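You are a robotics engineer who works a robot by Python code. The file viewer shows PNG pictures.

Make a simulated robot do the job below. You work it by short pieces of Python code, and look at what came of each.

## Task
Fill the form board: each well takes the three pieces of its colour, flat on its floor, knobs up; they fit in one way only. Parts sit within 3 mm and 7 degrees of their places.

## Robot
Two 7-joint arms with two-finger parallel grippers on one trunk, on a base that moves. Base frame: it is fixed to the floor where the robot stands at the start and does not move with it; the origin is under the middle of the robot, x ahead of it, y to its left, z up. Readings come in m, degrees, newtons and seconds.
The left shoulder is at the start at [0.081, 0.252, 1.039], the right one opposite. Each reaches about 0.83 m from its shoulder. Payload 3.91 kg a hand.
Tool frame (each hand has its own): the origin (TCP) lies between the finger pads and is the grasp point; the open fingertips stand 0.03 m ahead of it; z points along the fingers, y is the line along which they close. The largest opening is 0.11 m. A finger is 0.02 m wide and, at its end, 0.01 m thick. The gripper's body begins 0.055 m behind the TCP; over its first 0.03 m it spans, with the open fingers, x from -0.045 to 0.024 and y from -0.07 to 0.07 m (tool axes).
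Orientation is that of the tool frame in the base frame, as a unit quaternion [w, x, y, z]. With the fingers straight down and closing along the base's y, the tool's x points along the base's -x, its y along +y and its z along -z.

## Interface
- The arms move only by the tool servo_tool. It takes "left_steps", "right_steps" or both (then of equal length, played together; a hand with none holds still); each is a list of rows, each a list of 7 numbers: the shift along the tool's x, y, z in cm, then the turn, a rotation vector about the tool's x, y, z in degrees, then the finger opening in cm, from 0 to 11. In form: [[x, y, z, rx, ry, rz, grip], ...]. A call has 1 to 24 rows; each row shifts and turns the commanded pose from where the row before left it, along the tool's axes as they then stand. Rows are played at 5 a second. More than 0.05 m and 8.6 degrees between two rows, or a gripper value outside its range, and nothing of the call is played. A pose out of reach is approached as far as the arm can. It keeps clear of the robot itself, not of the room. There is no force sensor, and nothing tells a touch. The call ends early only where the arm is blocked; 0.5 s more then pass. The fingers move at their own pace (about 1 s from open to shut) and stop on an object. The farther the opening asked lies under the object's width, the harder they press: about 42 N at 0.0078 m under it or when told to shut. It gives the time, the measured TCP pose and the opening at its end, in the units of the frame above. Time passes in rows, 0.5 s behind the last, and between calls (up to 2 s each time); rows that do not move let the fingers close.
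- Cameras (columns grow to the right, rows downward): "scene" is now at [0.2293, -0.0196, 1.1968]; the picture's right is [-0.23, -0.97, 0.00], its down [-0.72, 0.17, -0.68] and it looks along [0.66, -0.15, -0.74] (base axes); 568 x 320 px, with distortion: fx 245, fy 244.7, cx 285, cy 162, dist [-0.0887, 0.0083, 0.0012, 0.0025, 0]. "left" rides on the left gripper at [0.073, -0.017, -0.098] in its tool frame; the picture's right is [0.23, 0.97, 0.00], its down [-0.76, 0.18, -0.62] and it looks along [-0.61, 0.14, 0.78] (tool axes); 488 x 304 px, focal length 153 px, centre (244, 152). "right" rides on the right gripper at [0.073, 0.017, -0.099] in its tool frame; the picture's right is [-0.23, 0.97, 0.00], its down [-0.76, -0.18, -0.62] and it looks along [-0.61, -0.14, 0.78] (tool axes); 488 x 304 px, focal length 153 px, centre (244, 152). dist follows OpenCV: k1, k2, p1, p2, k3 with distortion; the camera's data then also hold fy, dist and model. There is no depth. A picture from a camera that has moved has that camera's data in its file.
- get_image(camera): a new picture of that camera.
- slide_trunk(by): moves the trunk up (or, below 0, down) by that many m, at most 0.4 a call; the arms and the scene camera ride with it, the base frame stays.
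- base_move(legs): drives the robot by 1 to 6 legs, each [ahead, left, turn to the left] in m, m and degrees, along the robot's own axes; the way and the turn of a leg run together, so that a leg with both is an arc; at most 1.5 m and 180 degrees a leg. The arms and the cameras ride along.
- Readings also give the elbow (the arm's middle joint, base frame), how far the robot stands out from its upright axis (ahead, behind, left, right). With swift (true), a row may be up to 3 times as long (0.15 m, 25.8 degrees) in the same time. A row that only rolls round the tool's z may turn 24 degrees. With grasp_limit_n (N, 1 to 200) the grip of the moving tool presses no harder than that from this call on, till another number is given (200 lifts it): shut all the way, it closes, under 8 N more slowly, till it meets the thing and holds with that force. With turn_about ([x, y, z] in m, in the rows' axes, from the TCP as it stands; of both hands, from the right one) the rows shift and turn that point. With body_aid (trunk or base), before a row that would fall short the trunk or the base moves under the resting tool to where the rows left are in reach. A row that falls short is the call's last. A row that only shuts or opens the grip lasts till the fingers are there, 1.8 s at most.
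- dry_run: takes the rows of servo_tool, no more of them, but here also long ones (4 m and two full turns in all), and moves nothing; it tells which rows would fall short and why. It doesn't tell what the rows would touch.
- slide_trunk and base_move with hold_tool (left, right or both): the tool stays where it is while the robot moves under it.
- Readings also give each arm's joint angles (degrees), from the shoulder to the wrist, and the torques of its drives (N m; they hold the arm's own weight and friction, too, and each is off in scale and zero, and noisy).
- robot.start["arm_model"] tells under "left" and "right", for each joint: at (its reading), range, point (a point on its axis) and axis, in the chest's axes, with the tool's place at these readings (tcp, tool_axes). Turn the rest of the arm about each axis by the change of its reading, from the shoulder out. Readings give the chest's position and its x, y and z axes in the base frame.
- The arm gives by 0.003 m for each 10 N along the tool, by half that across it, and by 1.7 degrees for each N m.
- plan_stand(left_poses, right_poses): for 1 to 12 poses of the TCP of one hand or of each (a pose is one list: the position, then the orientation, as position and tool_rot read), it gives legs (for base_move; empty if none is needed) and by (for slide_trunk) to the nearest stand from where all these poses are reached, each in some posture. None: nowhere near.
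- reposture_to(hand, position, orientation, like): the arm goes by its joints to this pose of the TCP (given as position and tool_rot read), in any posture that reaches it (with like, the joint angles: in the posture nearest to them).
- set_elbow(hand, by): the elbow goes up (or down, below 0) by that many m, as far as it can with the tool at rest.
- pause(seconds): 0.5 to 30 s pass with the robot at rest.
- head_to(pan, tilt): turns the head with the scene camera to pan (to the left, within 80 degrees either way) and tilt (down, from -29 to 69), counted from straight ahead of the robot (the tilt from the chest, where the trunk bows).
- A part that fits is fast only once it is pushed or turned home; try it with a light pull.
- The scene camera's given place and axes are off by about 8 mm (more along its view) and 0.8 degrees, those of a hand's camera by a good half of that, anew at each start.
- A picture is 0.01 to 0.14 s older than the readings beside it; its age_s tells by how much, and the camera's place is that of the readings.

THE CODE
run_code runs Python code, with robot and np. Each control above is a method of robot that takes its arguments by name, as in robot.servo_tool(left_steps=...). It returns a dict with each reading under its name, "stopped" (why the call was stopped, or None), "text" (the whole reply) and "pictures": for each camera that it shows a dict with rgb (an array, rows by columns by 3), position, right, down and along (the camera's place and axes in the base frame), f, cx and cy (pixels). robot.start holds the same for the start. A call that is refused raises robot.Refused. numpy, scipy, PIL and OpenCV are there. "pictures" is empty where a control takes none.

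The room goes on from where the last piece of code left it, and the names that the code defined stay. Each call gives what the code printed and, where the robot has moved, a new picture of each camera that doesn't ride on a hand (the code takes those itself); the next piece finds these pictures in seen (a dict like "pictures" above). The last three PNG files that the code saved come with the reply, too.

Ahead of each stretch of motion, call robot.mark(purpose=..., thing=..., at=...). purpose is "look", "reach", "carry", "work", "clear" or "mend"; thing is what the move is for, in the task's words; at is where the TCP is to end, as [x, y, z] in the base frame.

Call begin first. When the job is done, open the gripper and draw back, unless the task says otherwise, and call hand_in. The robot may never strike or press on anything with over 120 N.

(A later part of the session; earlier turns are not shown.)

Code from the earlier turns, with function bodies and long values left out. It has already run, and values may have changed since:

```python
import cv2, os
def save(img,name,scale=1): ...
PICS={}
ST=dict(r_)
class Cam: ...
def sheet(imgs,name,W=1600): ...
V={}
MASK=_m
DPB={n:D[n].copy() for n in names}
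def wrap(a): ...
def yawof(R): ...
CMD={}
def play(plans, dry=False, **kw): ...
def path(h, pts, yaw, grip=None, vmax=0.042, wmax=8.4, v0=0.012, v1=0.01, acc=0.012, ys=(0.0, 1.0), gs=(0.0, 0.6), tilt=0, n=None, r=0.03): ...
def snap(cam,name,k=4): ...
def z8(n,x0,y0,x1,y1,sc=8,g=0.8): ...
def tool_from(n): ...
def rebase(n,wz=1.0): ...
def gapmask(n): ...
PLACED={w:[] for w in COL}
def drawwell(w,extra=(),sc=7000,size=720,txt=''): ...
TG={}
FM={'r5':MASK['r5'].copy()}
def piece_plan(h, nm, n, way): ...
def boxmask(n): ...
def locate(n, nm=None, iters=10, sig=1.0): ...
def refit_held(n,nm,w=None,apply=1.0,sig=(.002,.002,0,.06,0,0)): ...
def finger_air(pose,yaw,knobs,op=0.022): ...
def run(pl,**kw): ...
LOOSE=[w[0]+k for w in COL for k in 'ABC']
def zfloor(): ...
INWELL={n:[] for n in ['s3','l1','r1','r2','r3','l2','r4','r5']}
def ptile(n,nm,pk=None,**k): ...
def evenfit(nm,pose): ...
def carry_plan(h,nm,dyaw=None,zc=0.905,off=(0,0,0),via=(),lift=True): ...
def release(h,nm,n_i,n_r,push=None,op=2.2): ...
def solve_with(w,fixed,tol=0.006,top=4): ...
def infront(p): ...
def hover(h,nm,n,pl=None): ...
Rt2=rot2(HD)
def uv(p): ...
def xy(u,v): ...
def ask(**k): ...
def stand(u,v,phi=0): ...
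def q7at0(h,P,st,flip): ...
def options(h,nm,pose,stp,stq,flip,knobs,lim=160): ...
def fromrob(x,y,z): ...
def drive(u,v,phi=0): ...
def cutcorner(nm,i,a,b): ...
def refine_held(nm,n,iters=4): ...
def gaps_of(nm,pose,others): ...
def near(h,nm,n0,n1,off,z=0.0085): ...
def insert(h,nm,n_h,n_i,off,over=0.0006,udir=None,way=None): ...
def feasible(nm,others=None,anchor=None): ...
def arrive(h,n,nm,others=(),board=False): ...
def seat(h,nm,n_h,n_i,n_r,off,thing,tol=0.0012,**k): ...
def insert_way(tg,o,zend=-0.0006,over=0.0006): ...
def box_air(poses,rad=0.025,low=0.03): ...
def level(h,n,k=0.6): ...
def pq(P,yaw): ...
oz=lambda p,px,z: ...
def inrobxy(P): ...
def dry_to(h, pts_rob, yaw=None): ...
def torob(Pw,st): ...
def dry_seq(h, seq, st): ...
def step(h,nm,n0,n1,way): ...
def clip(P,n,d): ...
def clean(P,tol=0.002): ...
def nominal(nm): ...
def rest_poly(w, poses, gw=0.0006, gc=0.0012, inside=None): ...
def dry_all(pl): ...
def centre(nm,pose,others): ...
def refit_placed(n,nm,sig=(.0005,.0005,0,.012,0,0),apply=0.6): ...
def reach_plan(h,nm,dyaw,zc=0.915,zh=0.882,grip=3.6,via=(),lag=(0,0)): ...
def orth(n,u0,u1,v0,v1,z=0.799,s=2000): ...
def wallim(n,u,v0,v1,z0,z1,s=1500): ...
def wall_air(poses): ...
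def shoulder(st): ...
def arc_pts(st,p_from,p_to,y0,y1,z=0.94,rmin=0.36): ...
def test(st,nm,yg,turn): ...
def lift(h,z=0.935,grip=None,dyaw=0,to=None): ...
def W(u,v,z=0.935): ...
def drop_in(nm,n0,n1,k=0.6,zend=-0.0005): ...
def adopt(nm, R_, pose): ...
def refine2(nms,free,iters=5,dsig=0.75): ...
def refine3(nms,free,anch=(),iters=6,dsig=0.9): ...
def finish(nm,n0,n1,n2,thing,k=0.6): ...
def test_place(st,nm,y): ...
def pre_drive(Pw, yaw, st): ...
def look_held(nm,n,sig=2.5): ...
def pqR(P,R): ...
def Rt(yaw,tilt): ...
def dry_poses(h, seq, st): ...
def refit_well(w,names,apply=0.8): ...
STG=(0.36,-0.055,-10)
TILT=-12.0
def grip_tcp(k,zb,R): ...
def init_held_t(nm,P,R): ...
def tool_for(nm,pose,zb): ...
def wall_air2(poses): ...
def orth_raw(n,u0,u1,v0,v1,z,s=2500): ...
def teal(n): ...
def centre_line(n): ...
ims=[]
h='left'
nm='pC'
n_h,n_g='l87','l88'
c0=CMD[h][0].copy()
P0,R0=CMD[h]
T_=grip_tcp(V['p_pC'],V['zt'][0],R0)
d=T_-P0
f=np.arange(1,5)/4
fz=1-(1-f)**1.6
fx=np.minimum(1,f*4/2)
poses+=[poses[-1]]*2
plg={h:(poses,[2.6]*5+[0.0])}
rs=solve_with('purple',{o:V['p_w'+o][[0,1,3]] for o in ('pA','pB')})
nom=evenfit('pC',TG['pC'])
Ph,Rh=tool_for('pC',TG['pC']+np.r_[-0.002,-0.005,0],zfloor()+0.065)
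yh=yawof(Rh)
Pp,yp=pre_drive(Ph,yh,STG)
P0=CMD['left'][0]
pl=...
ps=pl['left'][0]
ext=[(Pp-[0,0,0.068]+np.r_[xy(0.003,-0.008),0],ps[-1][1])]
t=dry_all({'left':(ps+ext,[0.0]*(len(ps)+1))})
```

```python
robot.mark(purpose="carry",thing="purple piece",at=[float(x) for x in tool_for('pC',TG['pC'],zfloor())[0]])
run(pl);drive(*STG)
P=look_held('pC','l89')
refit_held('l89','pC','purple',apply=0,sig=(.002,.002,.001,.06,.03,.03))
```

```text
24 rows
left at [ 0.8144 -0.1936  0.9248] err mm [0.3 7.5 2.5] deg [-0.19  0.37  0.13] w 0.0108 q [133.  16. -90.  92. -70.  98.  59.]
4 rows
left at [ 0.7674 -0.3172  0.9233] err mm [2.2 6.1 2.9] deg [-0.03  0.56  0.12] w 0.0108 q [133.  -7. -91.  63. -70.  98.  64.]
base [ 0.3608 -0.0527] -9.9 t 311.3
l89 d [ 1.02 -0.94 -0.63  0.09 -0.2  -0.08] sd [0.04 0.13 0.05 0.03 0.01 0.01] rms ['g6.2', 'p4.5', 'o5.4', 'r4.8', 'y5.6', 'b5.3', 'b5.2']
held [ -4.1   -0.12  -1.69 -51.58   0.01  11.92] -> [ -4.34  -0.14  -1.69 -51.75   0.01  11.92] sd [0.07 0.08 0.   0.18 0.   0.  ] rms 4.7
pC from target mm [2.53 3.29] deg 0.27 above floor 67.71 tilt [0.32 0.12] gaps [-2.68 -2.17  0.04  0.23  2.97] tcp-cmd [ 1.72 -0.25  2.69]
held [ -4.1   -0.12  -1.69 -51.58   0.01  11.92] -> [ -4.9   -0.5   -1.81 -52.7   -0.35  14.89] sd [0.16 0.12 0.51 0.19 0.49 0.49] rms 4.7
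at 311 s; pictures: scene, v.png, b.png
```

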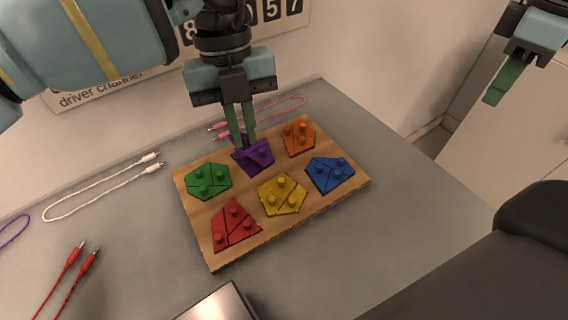

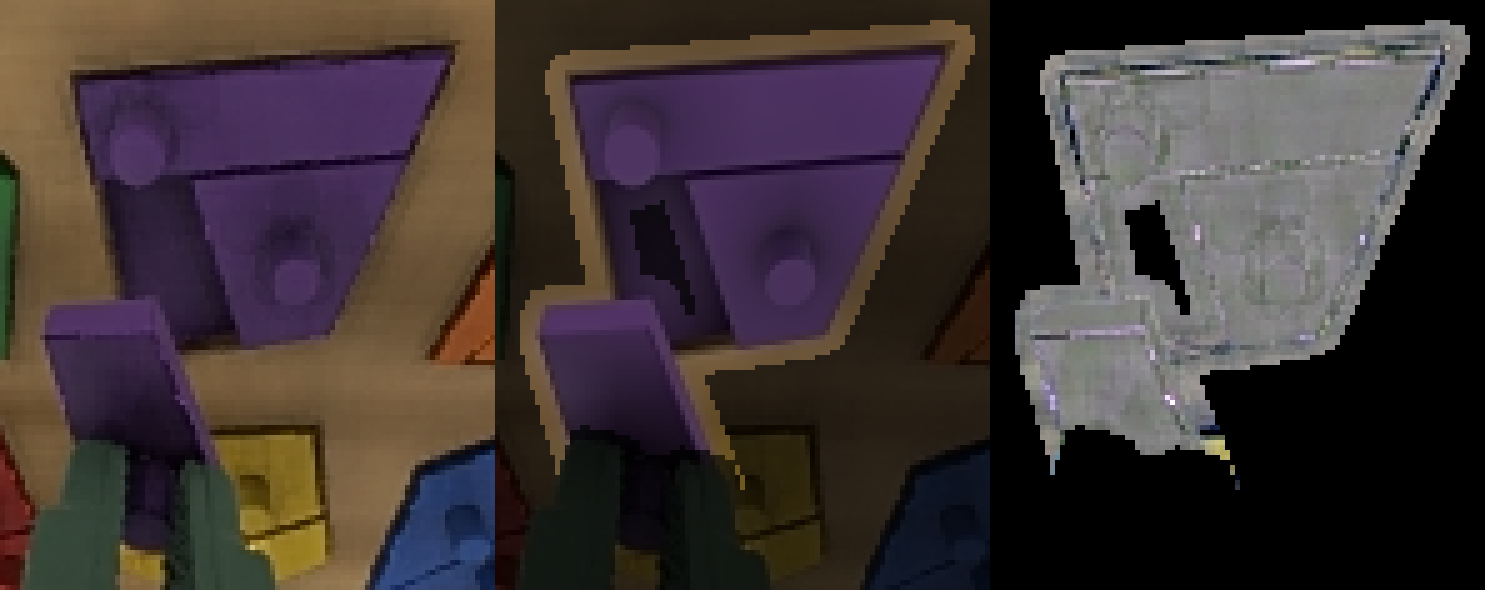

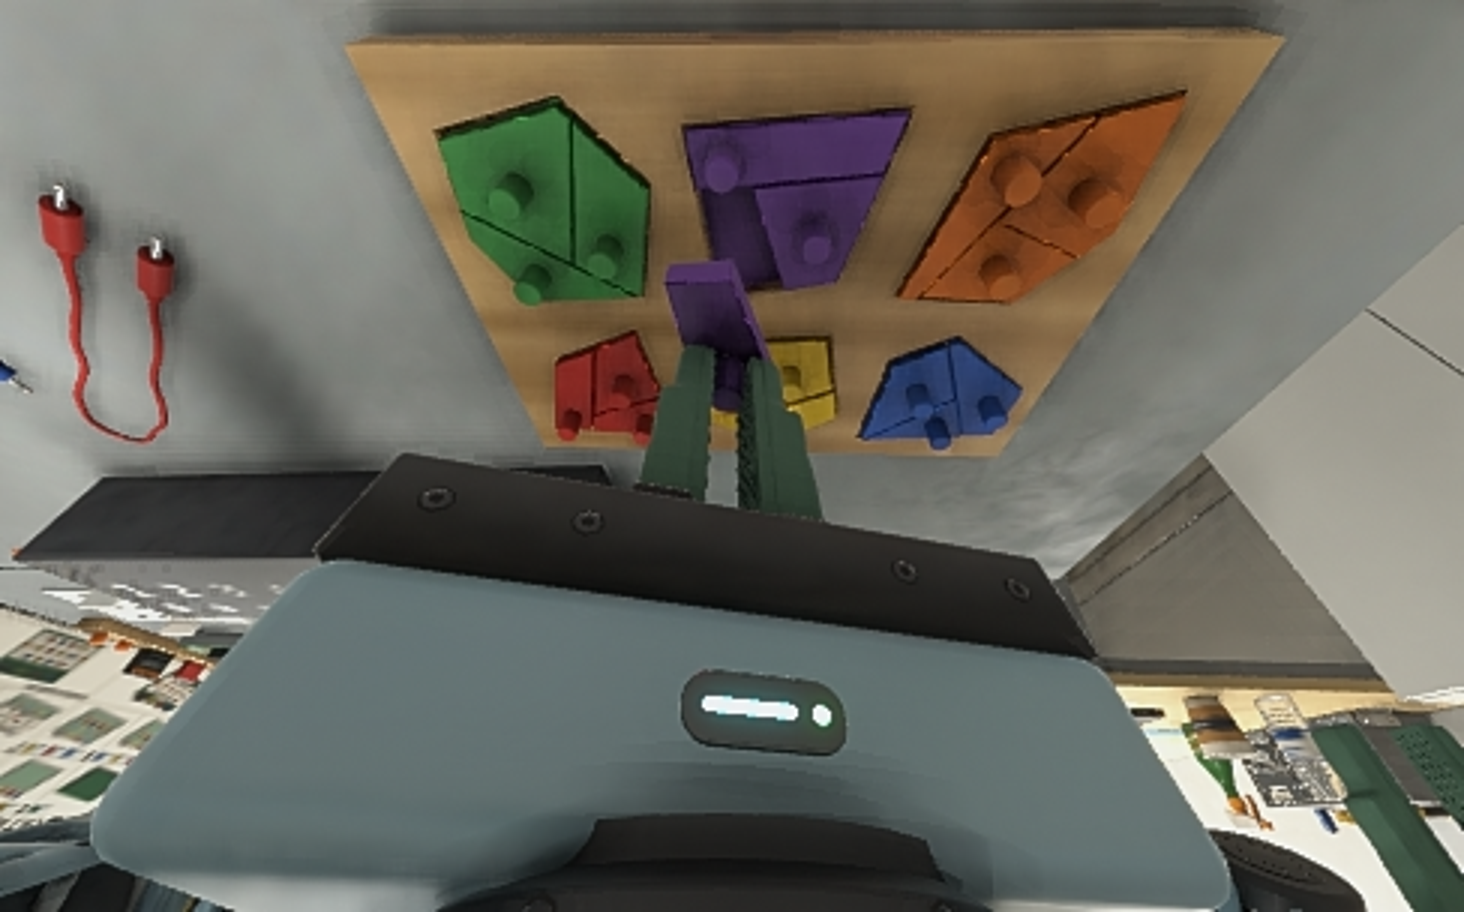

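```python
q=refit_placed('l89','pC',apply=0.5)
TG['pC']=centre('pC',TG['pC'],['pA','pB']);V['p_hpC'][0]-=0.0001
t=TG['pC'];way=[(t,0.050),(t,0.031),(t,0.018),(t,0.0125)]
tx=play({'left':piece_plan('left','pC','l89',way)},dry=True);print(tx)
if tx.startswith('every'): step('left','pC','l89','l90',way)
```

```text
l89 d [ 1.34 -0.78 -0.77  0.06 -0.11 -0.06] sd [0.04 0.12 0.05 0.03 0.01 0.01] rms ['g6.1', 'p4.5', 'o5.4', 'r4.8', 'y5.6', 'b5.1', 'b5.2']
pB moved [ 0.17  0.03  0.   -0.26  0.    0.  ] sd [0.09 0.11 0.   0.13 0.   0.  ]
pA moved [-0.06  0.1   0.    0.17  0.    0.  ] sd [0.14 0.15 0.   0.26 0.   0.  ]
pC entry offset [0.05 0.03] -0.1 air along the way [1.3, 1.29, 1.29, 1.28]
gaps [1.3  1.32 1.35 1.41 1.43 1.43 1.5  1.58]
every row is in reach
left at [ 0.6849 -0.5239  0.868 ] err mm [1.7 0.6 2.8] deg [-0.19  0.26 -0.06] w 0.0108 q [128.  -7. -94.  64. -73.  93.  64.]
l90 d [-0.57 -0.13  1.05  0.    0.04 -0.08] sd [0.04 0.09 0.05 0.03 0.02 0.01] rms ['g5.0', 'p3.7', 'o4.5', 'r3.5', 'y6.8', 'b5.2', 'b4.5']
held [ -4.2   -0.12  -1.69 -51.58   0.01  11.92] -> [ -4.19   0.26  -1.69 -51.     0.01  11.92] sd [0.11 0.12 0.   0.29 0.   0.  ] rms 3.6
pC from target mm [-0.57  0.  ] deg -0.17 above floor 13.62 tilt [0.42 0.15] gaps [0.7  0.99 1.27 1.43 1.62] tcp-cmd [ 1.33 -0.15  3.78]
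at 312 s; pictures: scene, v.png
```

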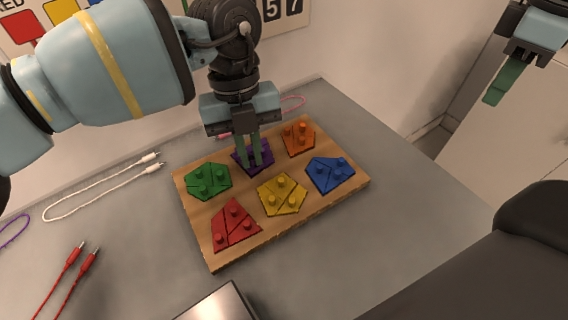

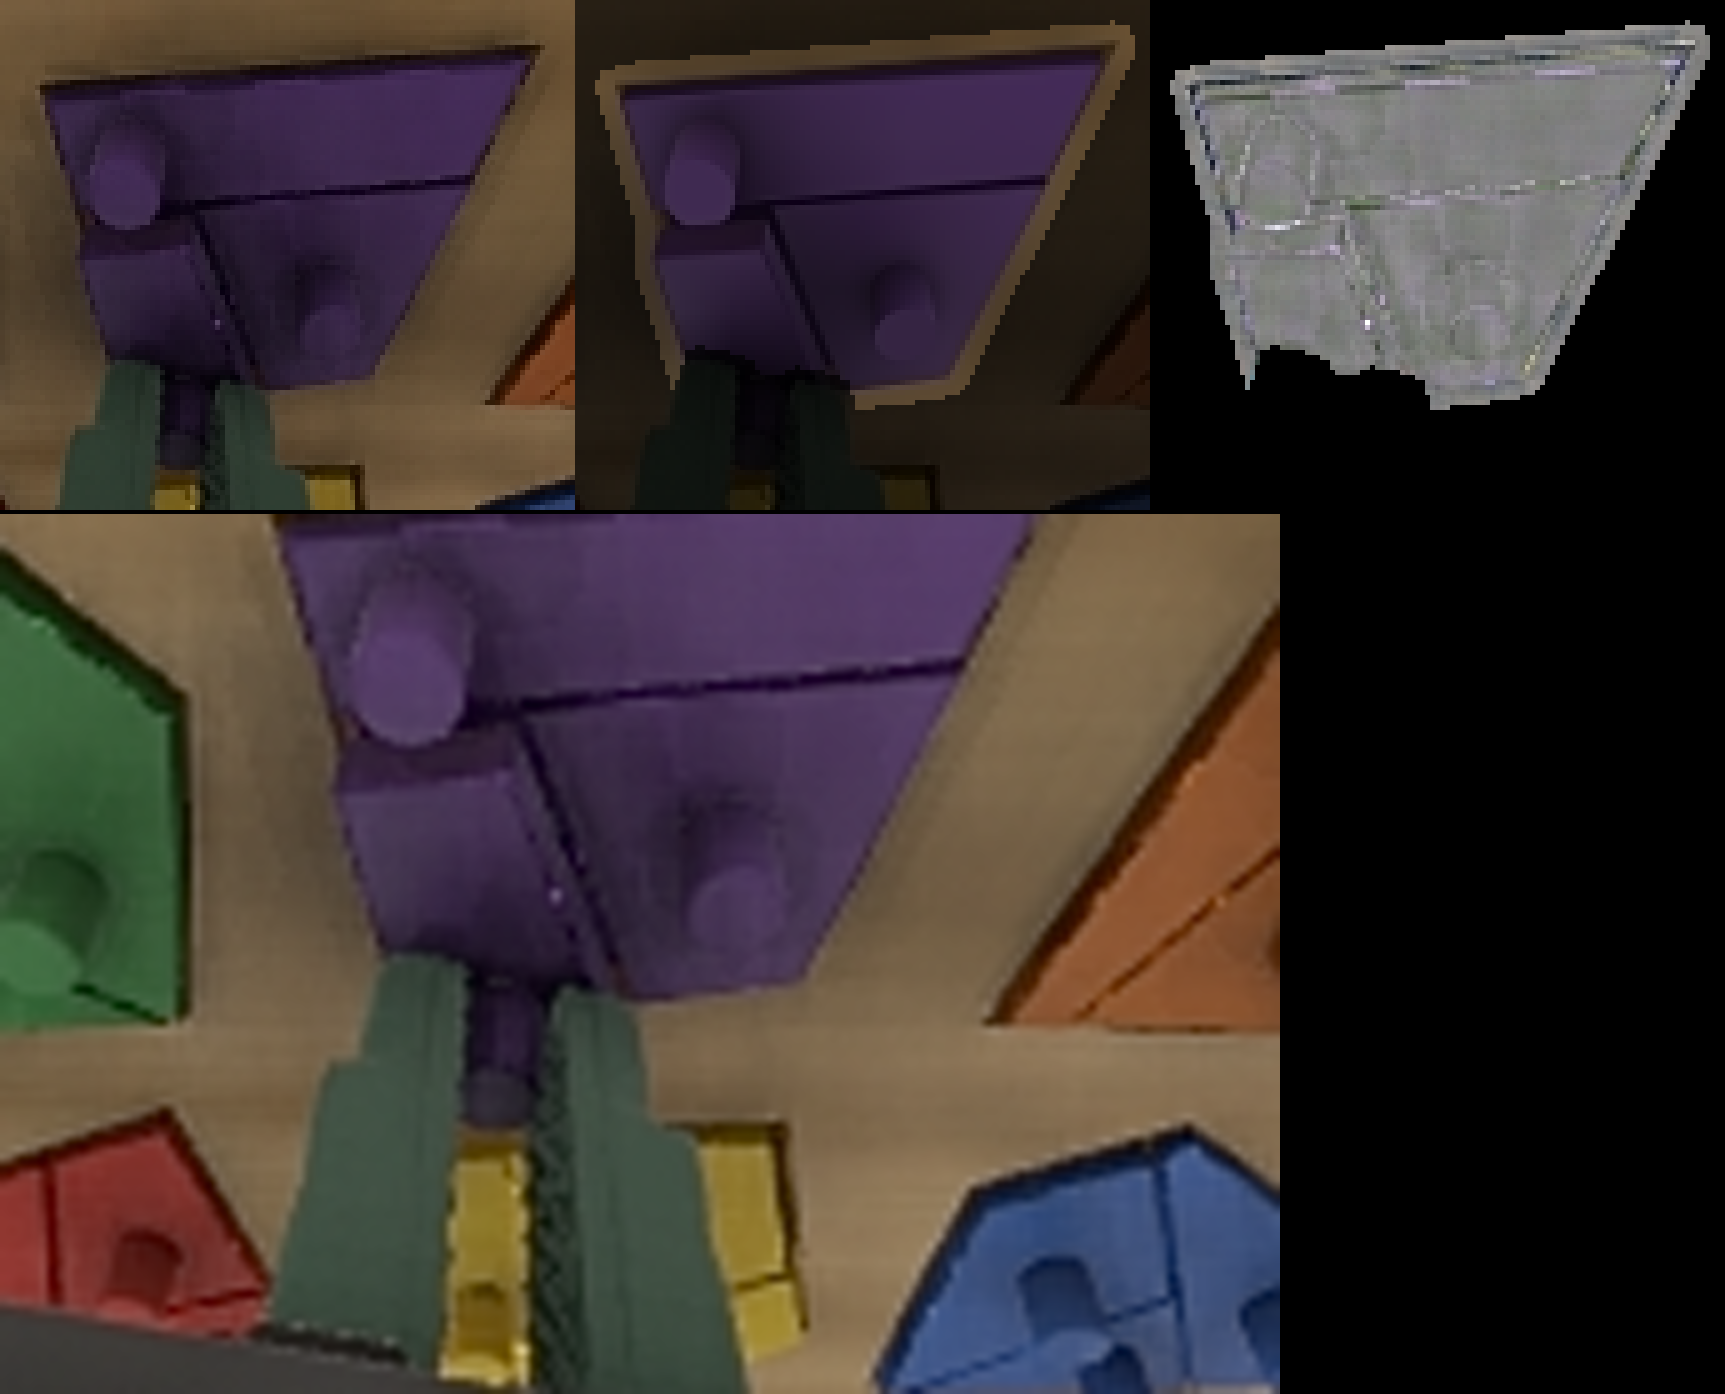

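```python
p,z=drop_in('pC','l90','l91',k=0.5,zend=-0.0004)
```

```text
left at [ 0.6833 -0.5241  0.8553] err mm [-0.2  0.4  4.1] deg [-0.33  0.19 -0.14] w 0.0108 q [127.  -7. -94.  64. -74.  92.  64.]
l91 d [-0.07 -0.35  0.48  0.07  0.04 -0.08] sd [0.04 0.09 0.05 0.03 0.02 0.01] rms ['g4.8', 'p3.6', 'o4.6', 'r5.1', 'y9.0', 'b5.5', 'b5.2']
held [ -4.2   -0.12  -1.69 -51.58   0.01  11.92] -> [ -2.26   0.17  -1.69 -52.5    0.01  11.92] sd [0.18 0.17 0.   0.44 0.   0.  ] rms 4.2
pC from target mm [-0.31 -0.14] deg -0.18 above floor 0.19 tilt [0.38 0.2 ] gaps [0.99 1.15 1.27 1.31 1.58] tcp-cmd [ 1.26 -0.27  4.38]
at 314 s; pictures: scene, v.png
```

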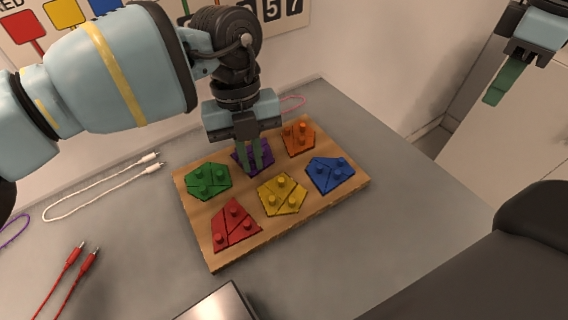

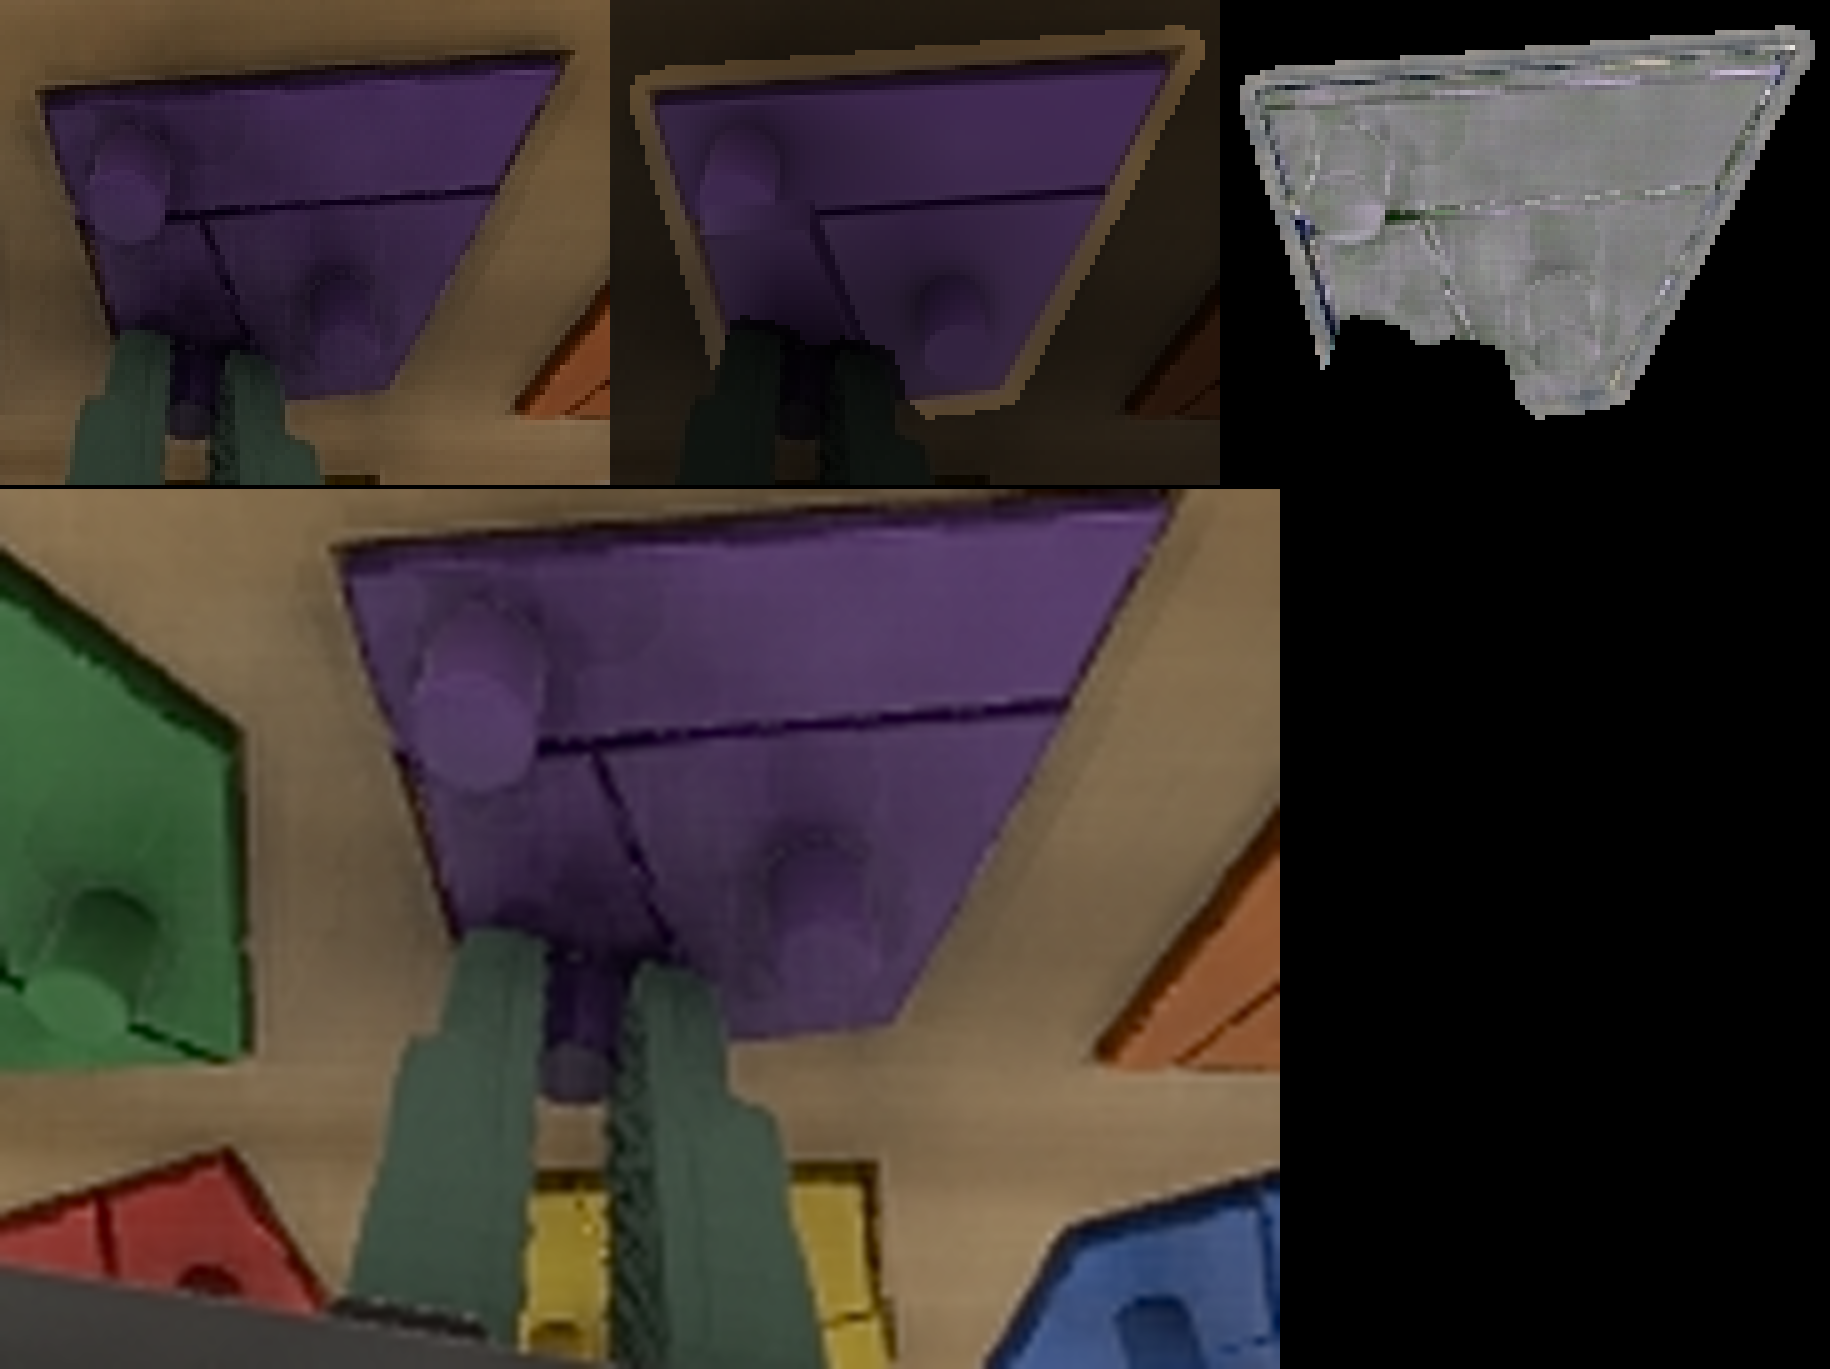

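```python
robot.mark(purpose="clear",thing="purple piece",at=[0.683,-0.524,0.855])
release('left','pC','l91','l92')
```

```text
left at [ 0.6831 -0.5244  0.8551] err mm [-0.4  0.1  3.9] deg [-0.34  0.2  -0.25] w 0.0213 q [127.  -7. -94.  64. -74.  92.  64.]
l92 d [-0.25 -0.35 -0.41  0.06  0.   -0.04] sd [0.04 0.08 0.05 0.02 0.02 0.01] rms ['g4.9', 'p4.2', 'o4.7', 'r4.5', 'y5.7', 'b5.6', 'b5.2']
let go: moved [0.48 0.53 0.   0.09 0.   0.  ] from target [0.17 0.39] -0.09 gaps [0.98 1.14 1.3  1.35 1.39 1.58] tcp moved [-0.23 -0.21 -0.36]
at 314 s; pictures: scene, v.png
```

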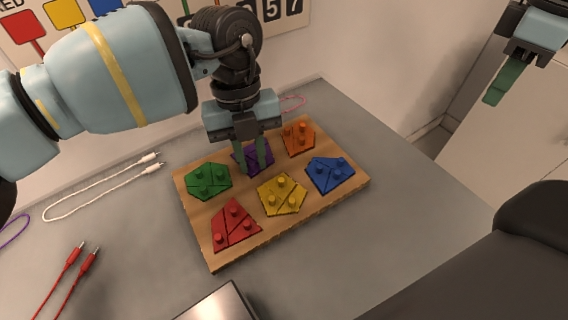

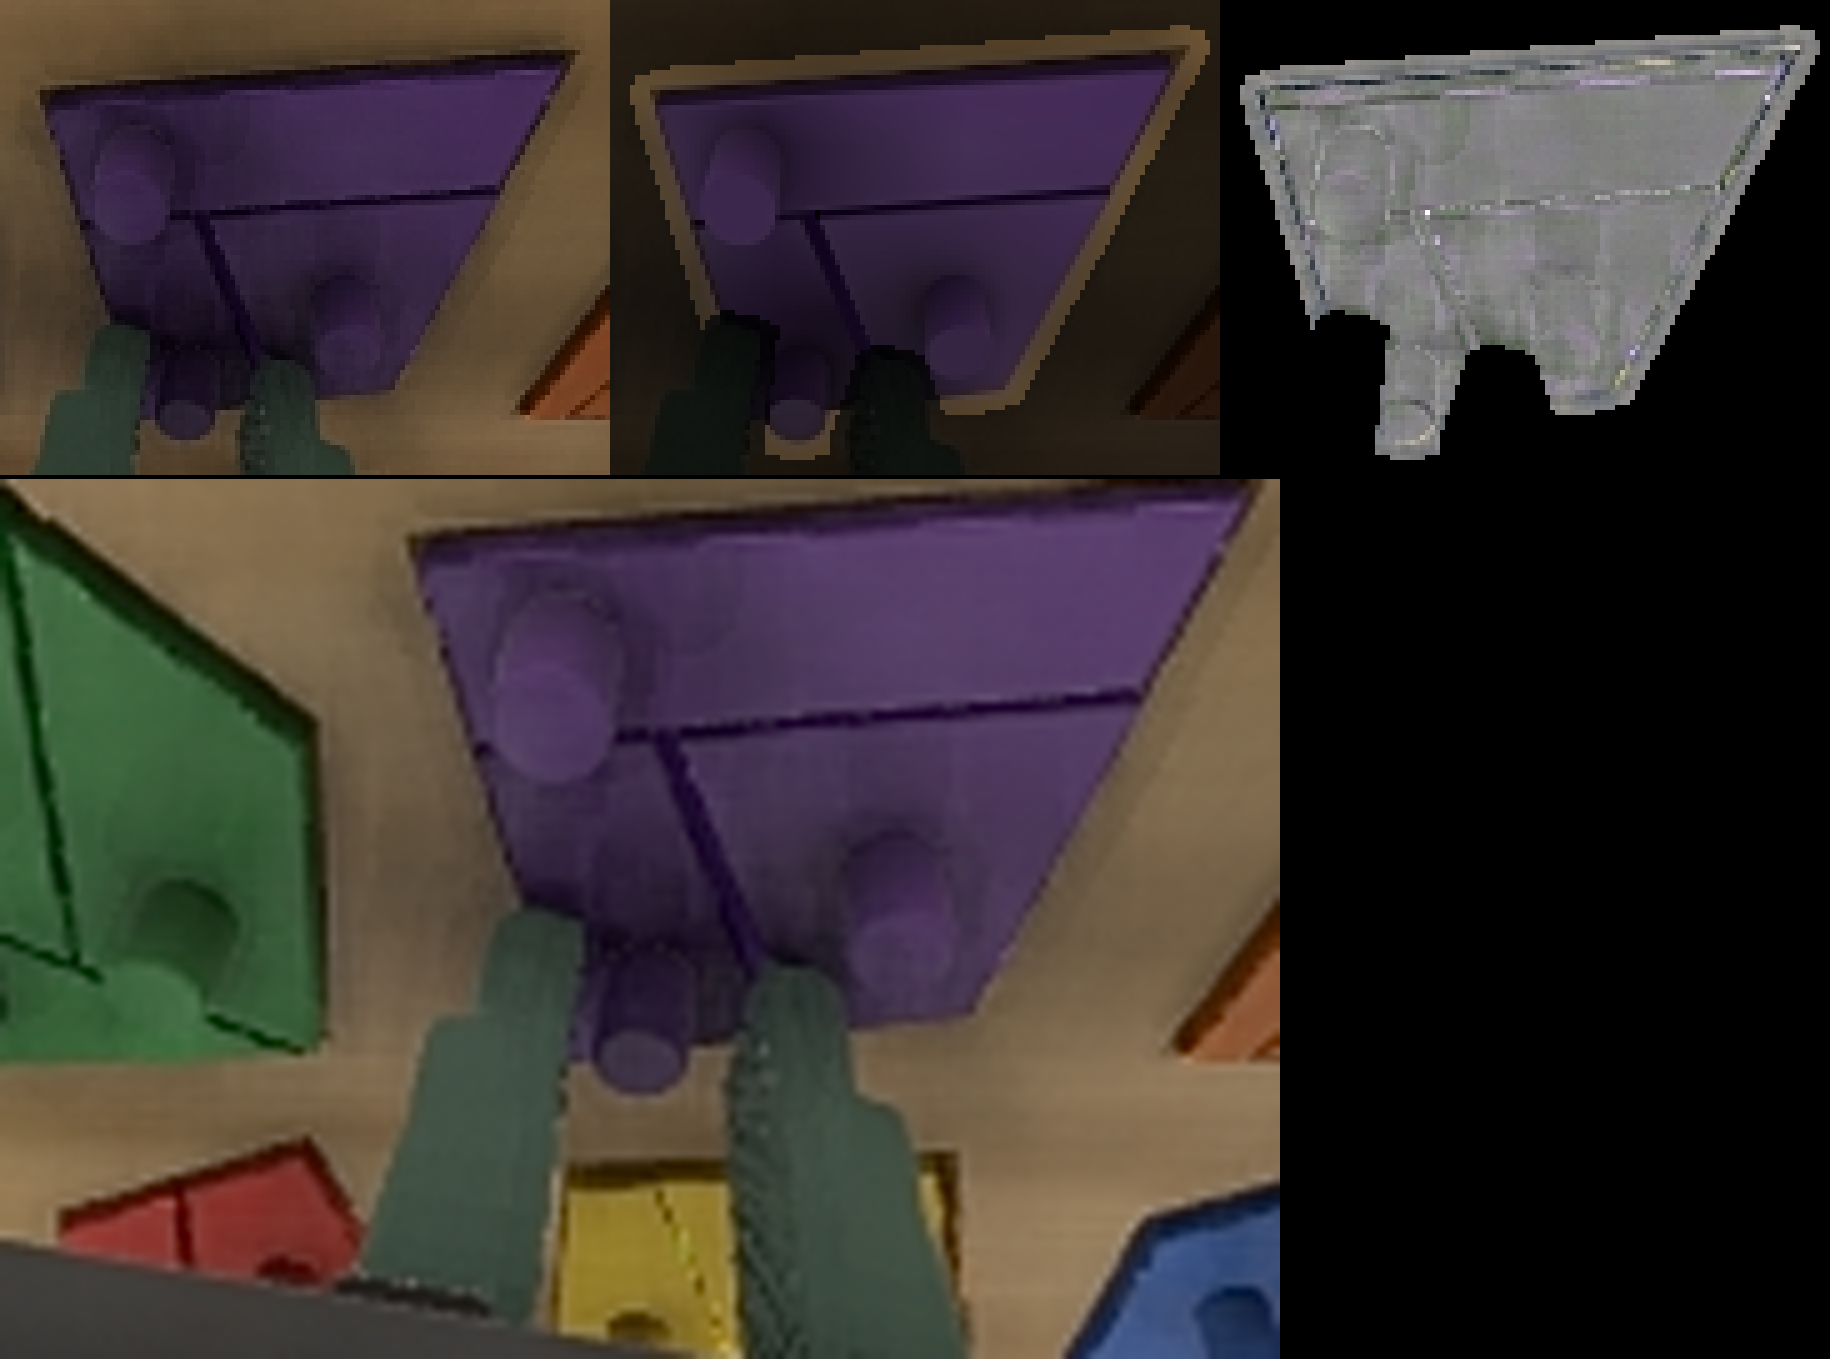

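```python
print(PLACED)
for w,l in PLACED.items():
    for nm in l:
        try:
            nn=nominal(nm)
            print(nm, 'now',np.round(V['p_w'+nm][[0,1,3]],4), 'nominal', nn)
        except Exception as e: print(nm,'err',e)
rebase('l92',wz=0.7)
P0=CMD['left'][0].copy()
print('uv now',uv(P0))
for tgt,dy,tl in [((0.79,0.10,0.98),0,TILT),((0.80,0.08,0.98),0,0),((0.82,0.08,0.98),10,0)]:
    pl={'left':path('left',[np.r_[P0[:2],0.93],W(*tgt)],dy,grip=6,ys=(0.04,0),gs=(0.45,),tilt=tl)}
    ps=pl['left'][0]
    print(tgt,len(ps),wall_air2(ps),box_air(ps),np.round(ps[-1][0],3),yawof(ps[-1][1]),np.round(pl['left'][1],1))
    print(dry_all(pl))
```

```text
{'green': ['gA', 'gB', 'gC'], 'purple': ['pB', 'pA', 'pC'], 'orange': ['oB', 'oA', 'oC'], 'red': ['rA', 'rB', 'rC'], 'yellow': ['yA', 'yB', 'yC'], 'blue': ['bA', 'bC', 'bB']}
gA g=0.80 [(32, 1.13, 0.47), (47, 0.65, 0.95)]
gA now [ 0.7142 -0.4731  1.8187] nominal [ 0.7155 -0.4731  1.8094]
gB g=1.01 [(12, 0.99, 1.03), (34, 1.04, 0.98), (50, 1.0, 1.02)]
gB now [ 0.7179 -0.4358 -0.0909] nominal [ 0.7185 -0.4365 -0.09  ]
gC g=1.21 [(6, 1.02, 1.4), (47, 1.26, 1.16), (24, 1.02, 1.39)]
gC now [ 0.7487 -0.4552  1.5688] nominal [ 0.7487 -0.4553  1.5731]
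pB g=0.38 [(18, -0.0, 0.77), (78, 0.41, 0.36), (19, 0.35, 0.42)]
pB now [ 0.7234 -0.5325 -2.6931] nominal [ 0.7228 -0.5326 -2.6907]
pA g=0.80 [(23, 0.86, 0.74), (44, 0.78, 0.82)]
pA now [ 0.6841 -0.554   2.5626] nominal [ 0.6841 -0.5532  2.5589]
pC g=0.80 [(47, 0.75, 0.85), (29, 0.94, 0.66)]
pC now [ 0.6812 -0.5211  1.5528] nominal [ 0.6808 -0.521   1.5516]
oB g=0.64 [(64, 0.64, 0.65), (8, 0.62, 0.67), (32, 0.65, 0.64)]
oB now [ 0.6754 -0.6253  2.9961] nominal [ 0.6746 -0.6257  2.9983]
oA g=0.58 [(14, 0.7, 0.46), (44, 0.62, 0.54), (25, 0.41, 0.75)]
oA now [ 0.6549 -0.6501 -2.0272] nominal [ 0.6543 -0.6496 -2.0246]
oC g=0.80 [(27, 0.65, 0.95), (43, 0.86, 0.74)]
oC now [ 0.6371 -0.6189 -0.2307] nominal [ 0.6363 -0.6182 -0.2145]
rA g=0.80 [(42, 0.8, 0.8), (23, 0.8, 0.8)]
rA now [ 0.6492 -0.4343 -0.9588] nominal [ 0.6482 -0.433  -0.9616]
rB g=0.94 [(22, 0.99, 0.9), (26, 0.85, 1.03), (53, 0.96, 0.93)]
rB now [ 0.64   -0.3888 -0.3033] nominal [ 0.6393 -0.3898 -0.303 ]
rC g=0.80 [(52, 0.78, 0.82), (32, 0.86, 0.74)]
rC now [ 0.6186 -0.4283  2.9698] nominal [ 0.6187 -0.4286  2.9679]
yA g=0.92 [(35, 0.87, 0.97), (41, 0.95, 0.9), (21, 0.98, 0.87)]
yA now [ 0.5829 -0.497   1.9168] nominal [ 0.5838 -0.497   1.9136]
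yB g=0.53 [(14, 0.47, 0.6), (55, 0.54, 0.52), (10, 0.4, 0.66)]
yB now [ 0.611  -0.4825  1.5357] nominal [ 0.6109 -0.4832  1.5307]
yC g=0.80 [(33, 0.72, 0.88), (43, 0.85, 0.75)]
yC now [ 0.6174 -0.5198  1.2646] nominal [ 0.6163 -0.5207  1.2622]
bA g=0.62 [(17, 0.52, 0.54), (34, 0.93, 0.52), (56, 0.42, 0.69), (5, 1.04, 1.05)]
bA now [ 0.5534 -0.6121 -1.6134] nominal [ 0.5533 -0.6118 -1.6214]
bC g=0.80 [(58, 0.8, 0.8)]
bC now [ 0.547  -0.584  -0.2943] nominal [ 0.5474 -0.5841 -0.2953]
bB g=0.80 [(26, 0.92, 0.68), (58, 0.78, 0.82)]
bB now [ 0.578  -0.5783  0.1689] nominal [ 0.5785 -0.5782  0.1686]
rebase left [ 1.03 -0.48  4.02] rot [-0.27  0.24 -0.25]
uv now [ 0.8309 -0.2318]
(0.79, 0.1, 0.98) 12 (0.057, 0.886) 0.101 [ 0.77  -0.202  0.98 ] 140.43302306561367 [2.2 2.2 2.2 2.2 2.2 6.  6.  6.  6.  6.  6.  6. ]
every row is in reach
(0.8, 0.08, 0.98) 11 (0.057, 0.902) 0.103 [ 0.772 -0.224  0.98 ] 140.43302306561367 [2.2 2.2 2.2 2.2 6.  6.  6.  6.  6.  6.  6. ]
every row is in reach
(0.82, 0.08, 0.98) 11 (0.057, 0.907) 0.103 [ 0.791 -0.232  0.98 ] 150.43302306561367 [2.2 2.2 2.2 2.2 6.  6.  6.  6.  6.  6.  6. ]
every row is in reach
at 314 s; pictures: scene
```

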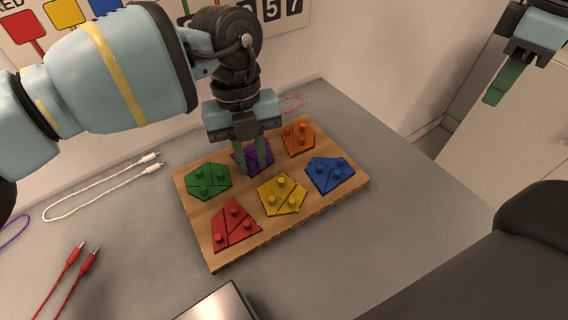

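```python
T=W(0.79,0.02,0.99)
pl={'left':path('left',[np.r_[P0[:2],0.94],T],0,grip=6,ys=(0.04,0),gs=(0.5,),tilt=TILT)}
ps=pl['left'][0]
print(np.round([np.r_[p[0],g] for p,g in zip(ps,pl['left'][1])],3))
print(wall_air2(ps),box_air(ps)); d=dry_all(pl); print(d)
if 'every row is in reach' in str(d):
    robot.mark(purpose="clear",thing="purple piece",at=[round(float(x),3) for x in T])
    run(pl)
    snap('left','l93'); snap('scene','s8')
    from PIL import Image
    a=PICS['s8']['rgb']; b=PICS['l93']['rgb']
    Image.fromarray(a[100:290,155:390]).resize((235*6,190*6),Image.BICUBIC).save('fin_scene.png')
    Image.fromarray(b).resize((488*3,304*3),Image.BICUBIC).save('fin_left.png')
```

```text
[[ 0.685 -0.525  0.872  2.2  ]
 [ 0.685 -0.525  0.902  2.2  ]
 [ 0.688 -0.51   0.936  2.2  ]
 [ 0.696 -0.472  0.951  2.2  ]
 [ 0.705 -0.432  0.959  2.2  ]
 [ 0.714 -0.393  0.967  6.   ]
 [ 0.723 -0.353  0.975  6.   ]
 [ 0.731 -0.316  0.982  6.   ]
 [ 0.737 -0.291  0.987  6.   ]
 [ 0.74  -0.276  0.99   6.   ]]
(0.057, 0.966) 0.101
every row is in reach
10 rows
left at [ 0.7373 -0.2735  0.9893] err mm [-3.2  2.6 -0.7] deg [-0.25  0.41  0.12] w 0.0598 q [139.  37. -84. 112. -61. 103.  72.]
at 317 s; pictures: scene, fin_scene.png, fin_left.png
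```

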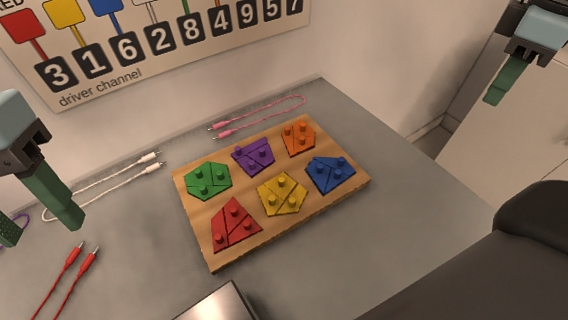

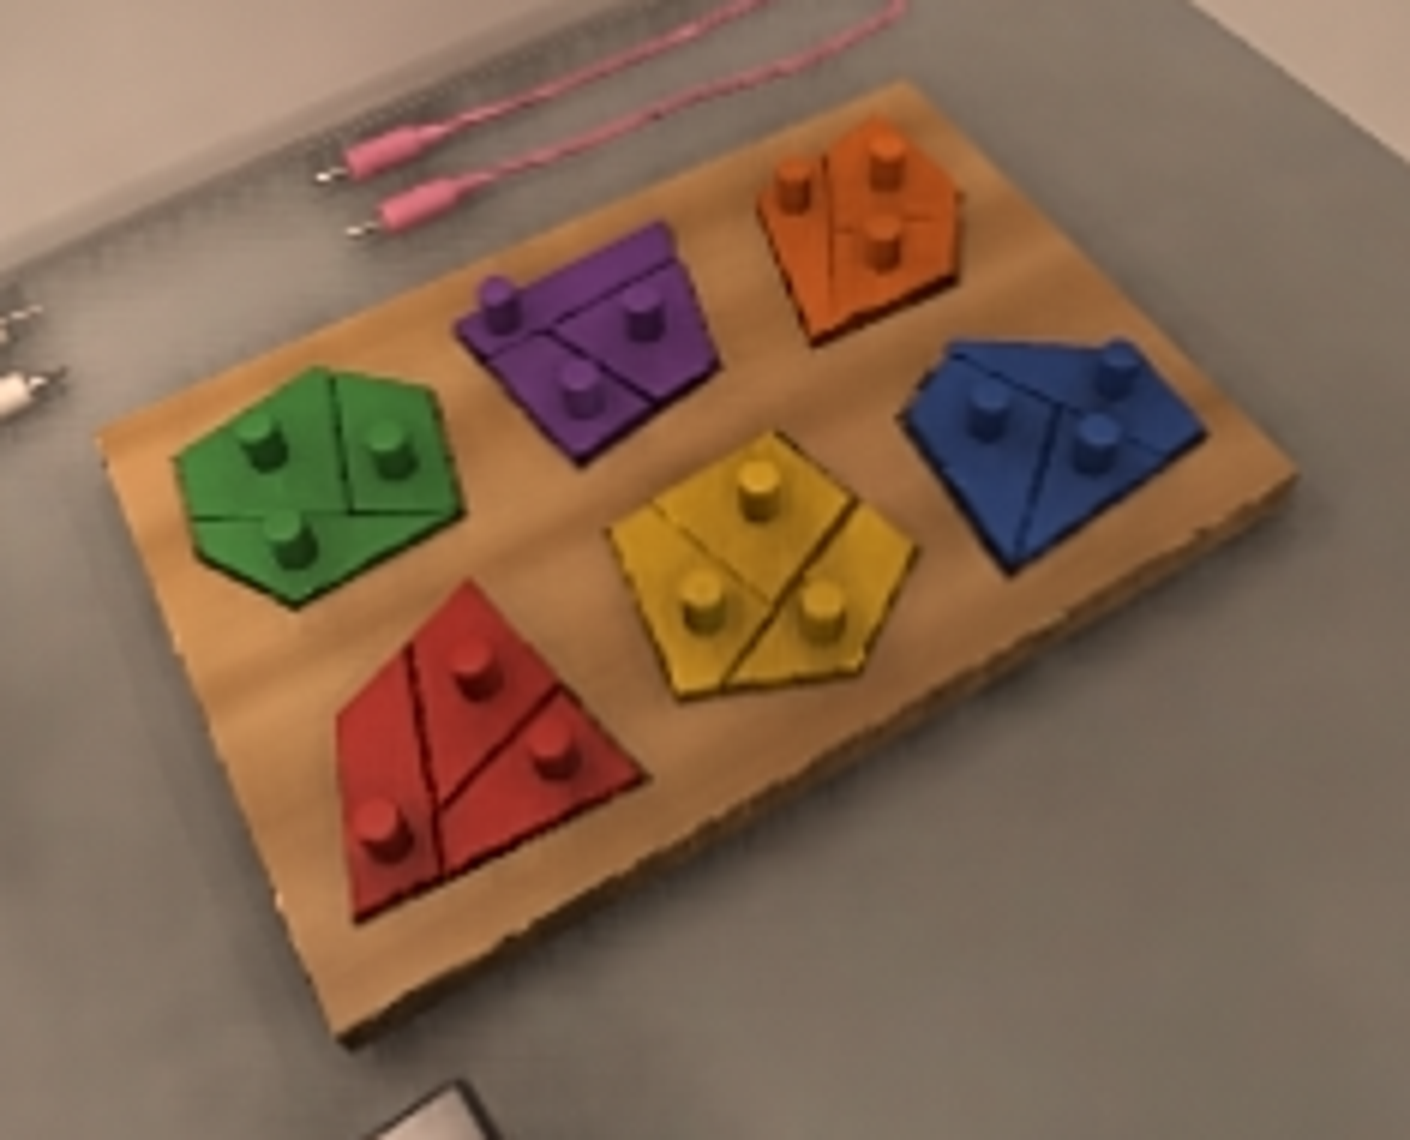

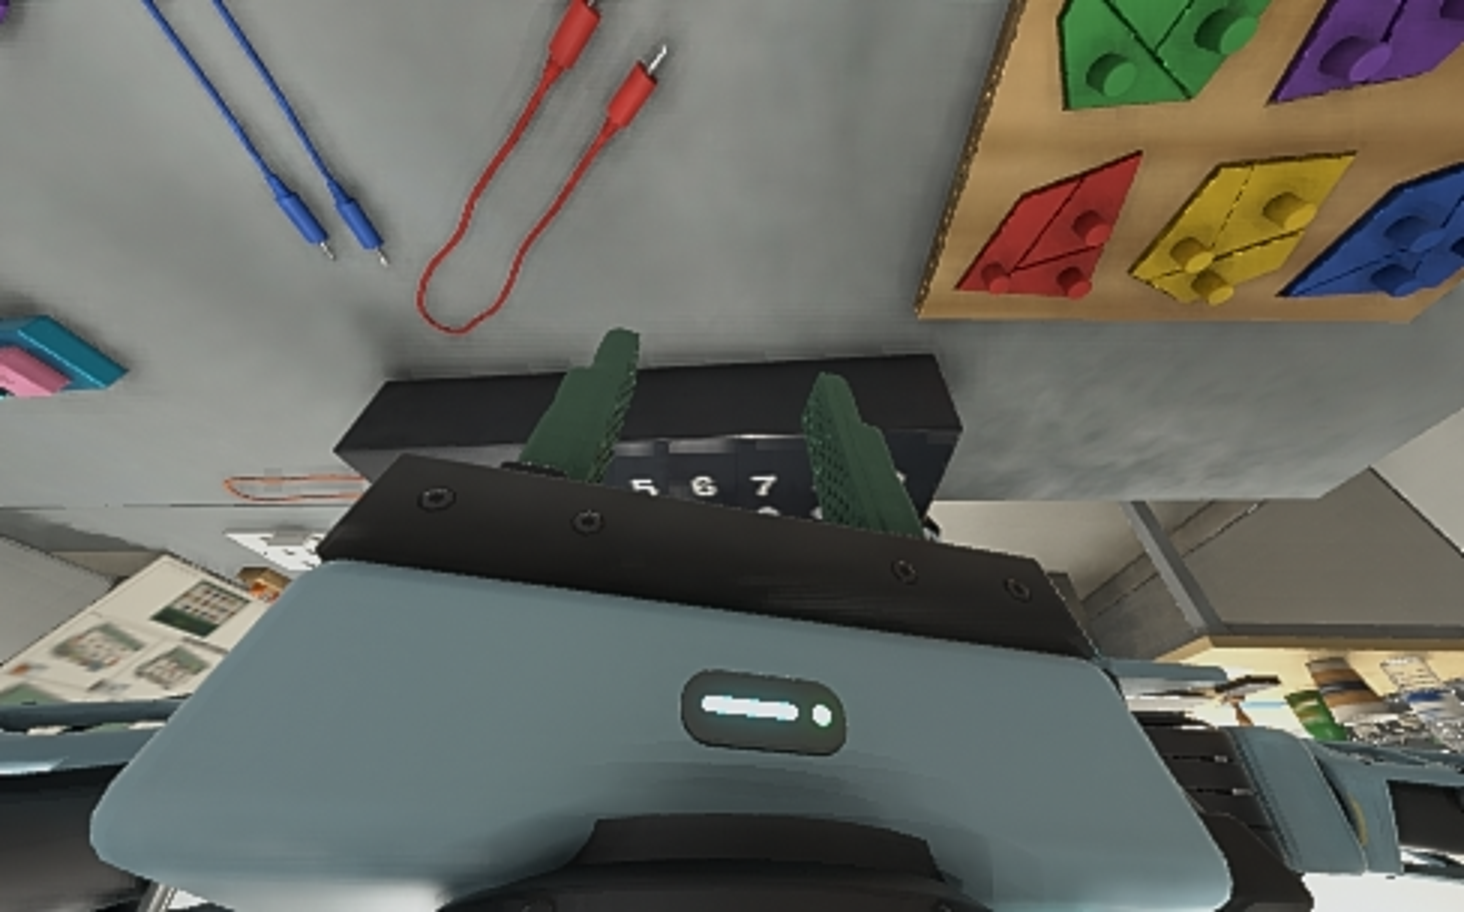

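```python
for n in ('s8','l93'):
    try:
        locate(n)
    except Exception as e:
        print(n,'err',repr(e))
import io,contextlib
for w,l in PLACED.items():
    for nm in l:
        with contextlib.redirect_stdout(io.StringIO()):
            nn=nominal(nm)
        p=V['p_w'+nm]
        print(nm,'off mm',round(1e3*float(np.linalg.norm(p[:2]-nn[:2])),2),'deg',round(float(np.degrees(p[3]-nn[2])),2),'z',round(float(p[2]),4),'tilt',np.degrees(p[4:6]).round(2))
Image.fromarray(robot.start['pictures']['scene']['rgb']).resize((568*2,320*2),Image.BICUBIC).save('start_scene.png')
print(ST['left_width'],ST['right_width'],ST['left_position'],ST['right_position'])
```

```text
s8 err KeyError('s8')
l93 d [ 2.32 -2.46 -0.27  0.02 -0.09 -0.06] sd [0.1  0.13 0.15 0.02 0.02 0.02] rms ['g5.0', 'p5.8', 'r4.0', 'y7.0', 'b5.4', 'b6.1']
gA off mm 1.27 deg 0.53 z 0.012 tilt [0. 0.]
gB off mm 0.94 deg -0.06 z 0.012 tilt [0. 0.]
gC off mm 0.1 deg -0.25 z 0.012 tilt [0. 0.]
pB off mm 0.66 deg -0.14 z 0.012 tilt [0. 0.]
pA off mm 0.86 deg 0.22 z 0.012 tilt [0. 0.]
pC off mm 0.36 deg 0.07 z 0.012 tilt [0. 0.]
oB off mm 0.89 deg -0.13 z 0.012 tilt [0. 0.]
oA off mm 0.74 deg -0.14 z 0.012 tilt [0. 0.]
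oC off mm 1.16 deg -0.93 z 0.012 tilt [0. 0.]
rA off mm 1.63 deg 0.16 z 0.012 tilt [0. 0.]
rB off mm 1.24 deg -0.02 z 0.012 tilt [0. 0.]
rC off mm 0.4 deg 0.11 z 0.012 tilt [0. 0.]
yA off mm 0.91 deg 0.18 z 0.012 tilt [0. 0.]
yB off mm 0.69 deg 0.28 z 0.012 tilt [0. 0.]
yC off mm 1.48 deg 0.14 z 0.012 tilt [0. 0.]
bA off mm 0.29 deg 0.46 z 0.012 tilt [0. 0.]
bC off mm 0.45 deg 0.06 z 0.012 tilt [0. 0.]
bB off mm 0.51 deg 0.01 z 0.012 tilt [0. 0.]
0.0598 0.0218 [0.7373, -0.2735, 0.9893] [0.3883, -0.7462, 0.9907]
at 317 s; pictures: start_scene.png
```

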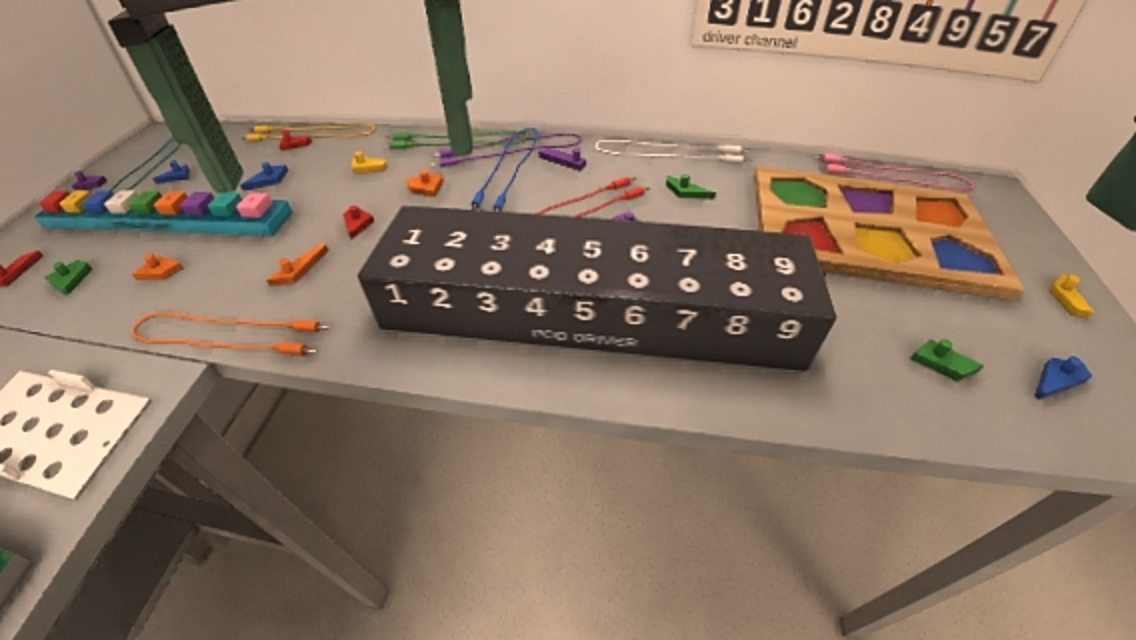

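Request:
hand_in()

```text
Handed in.
```

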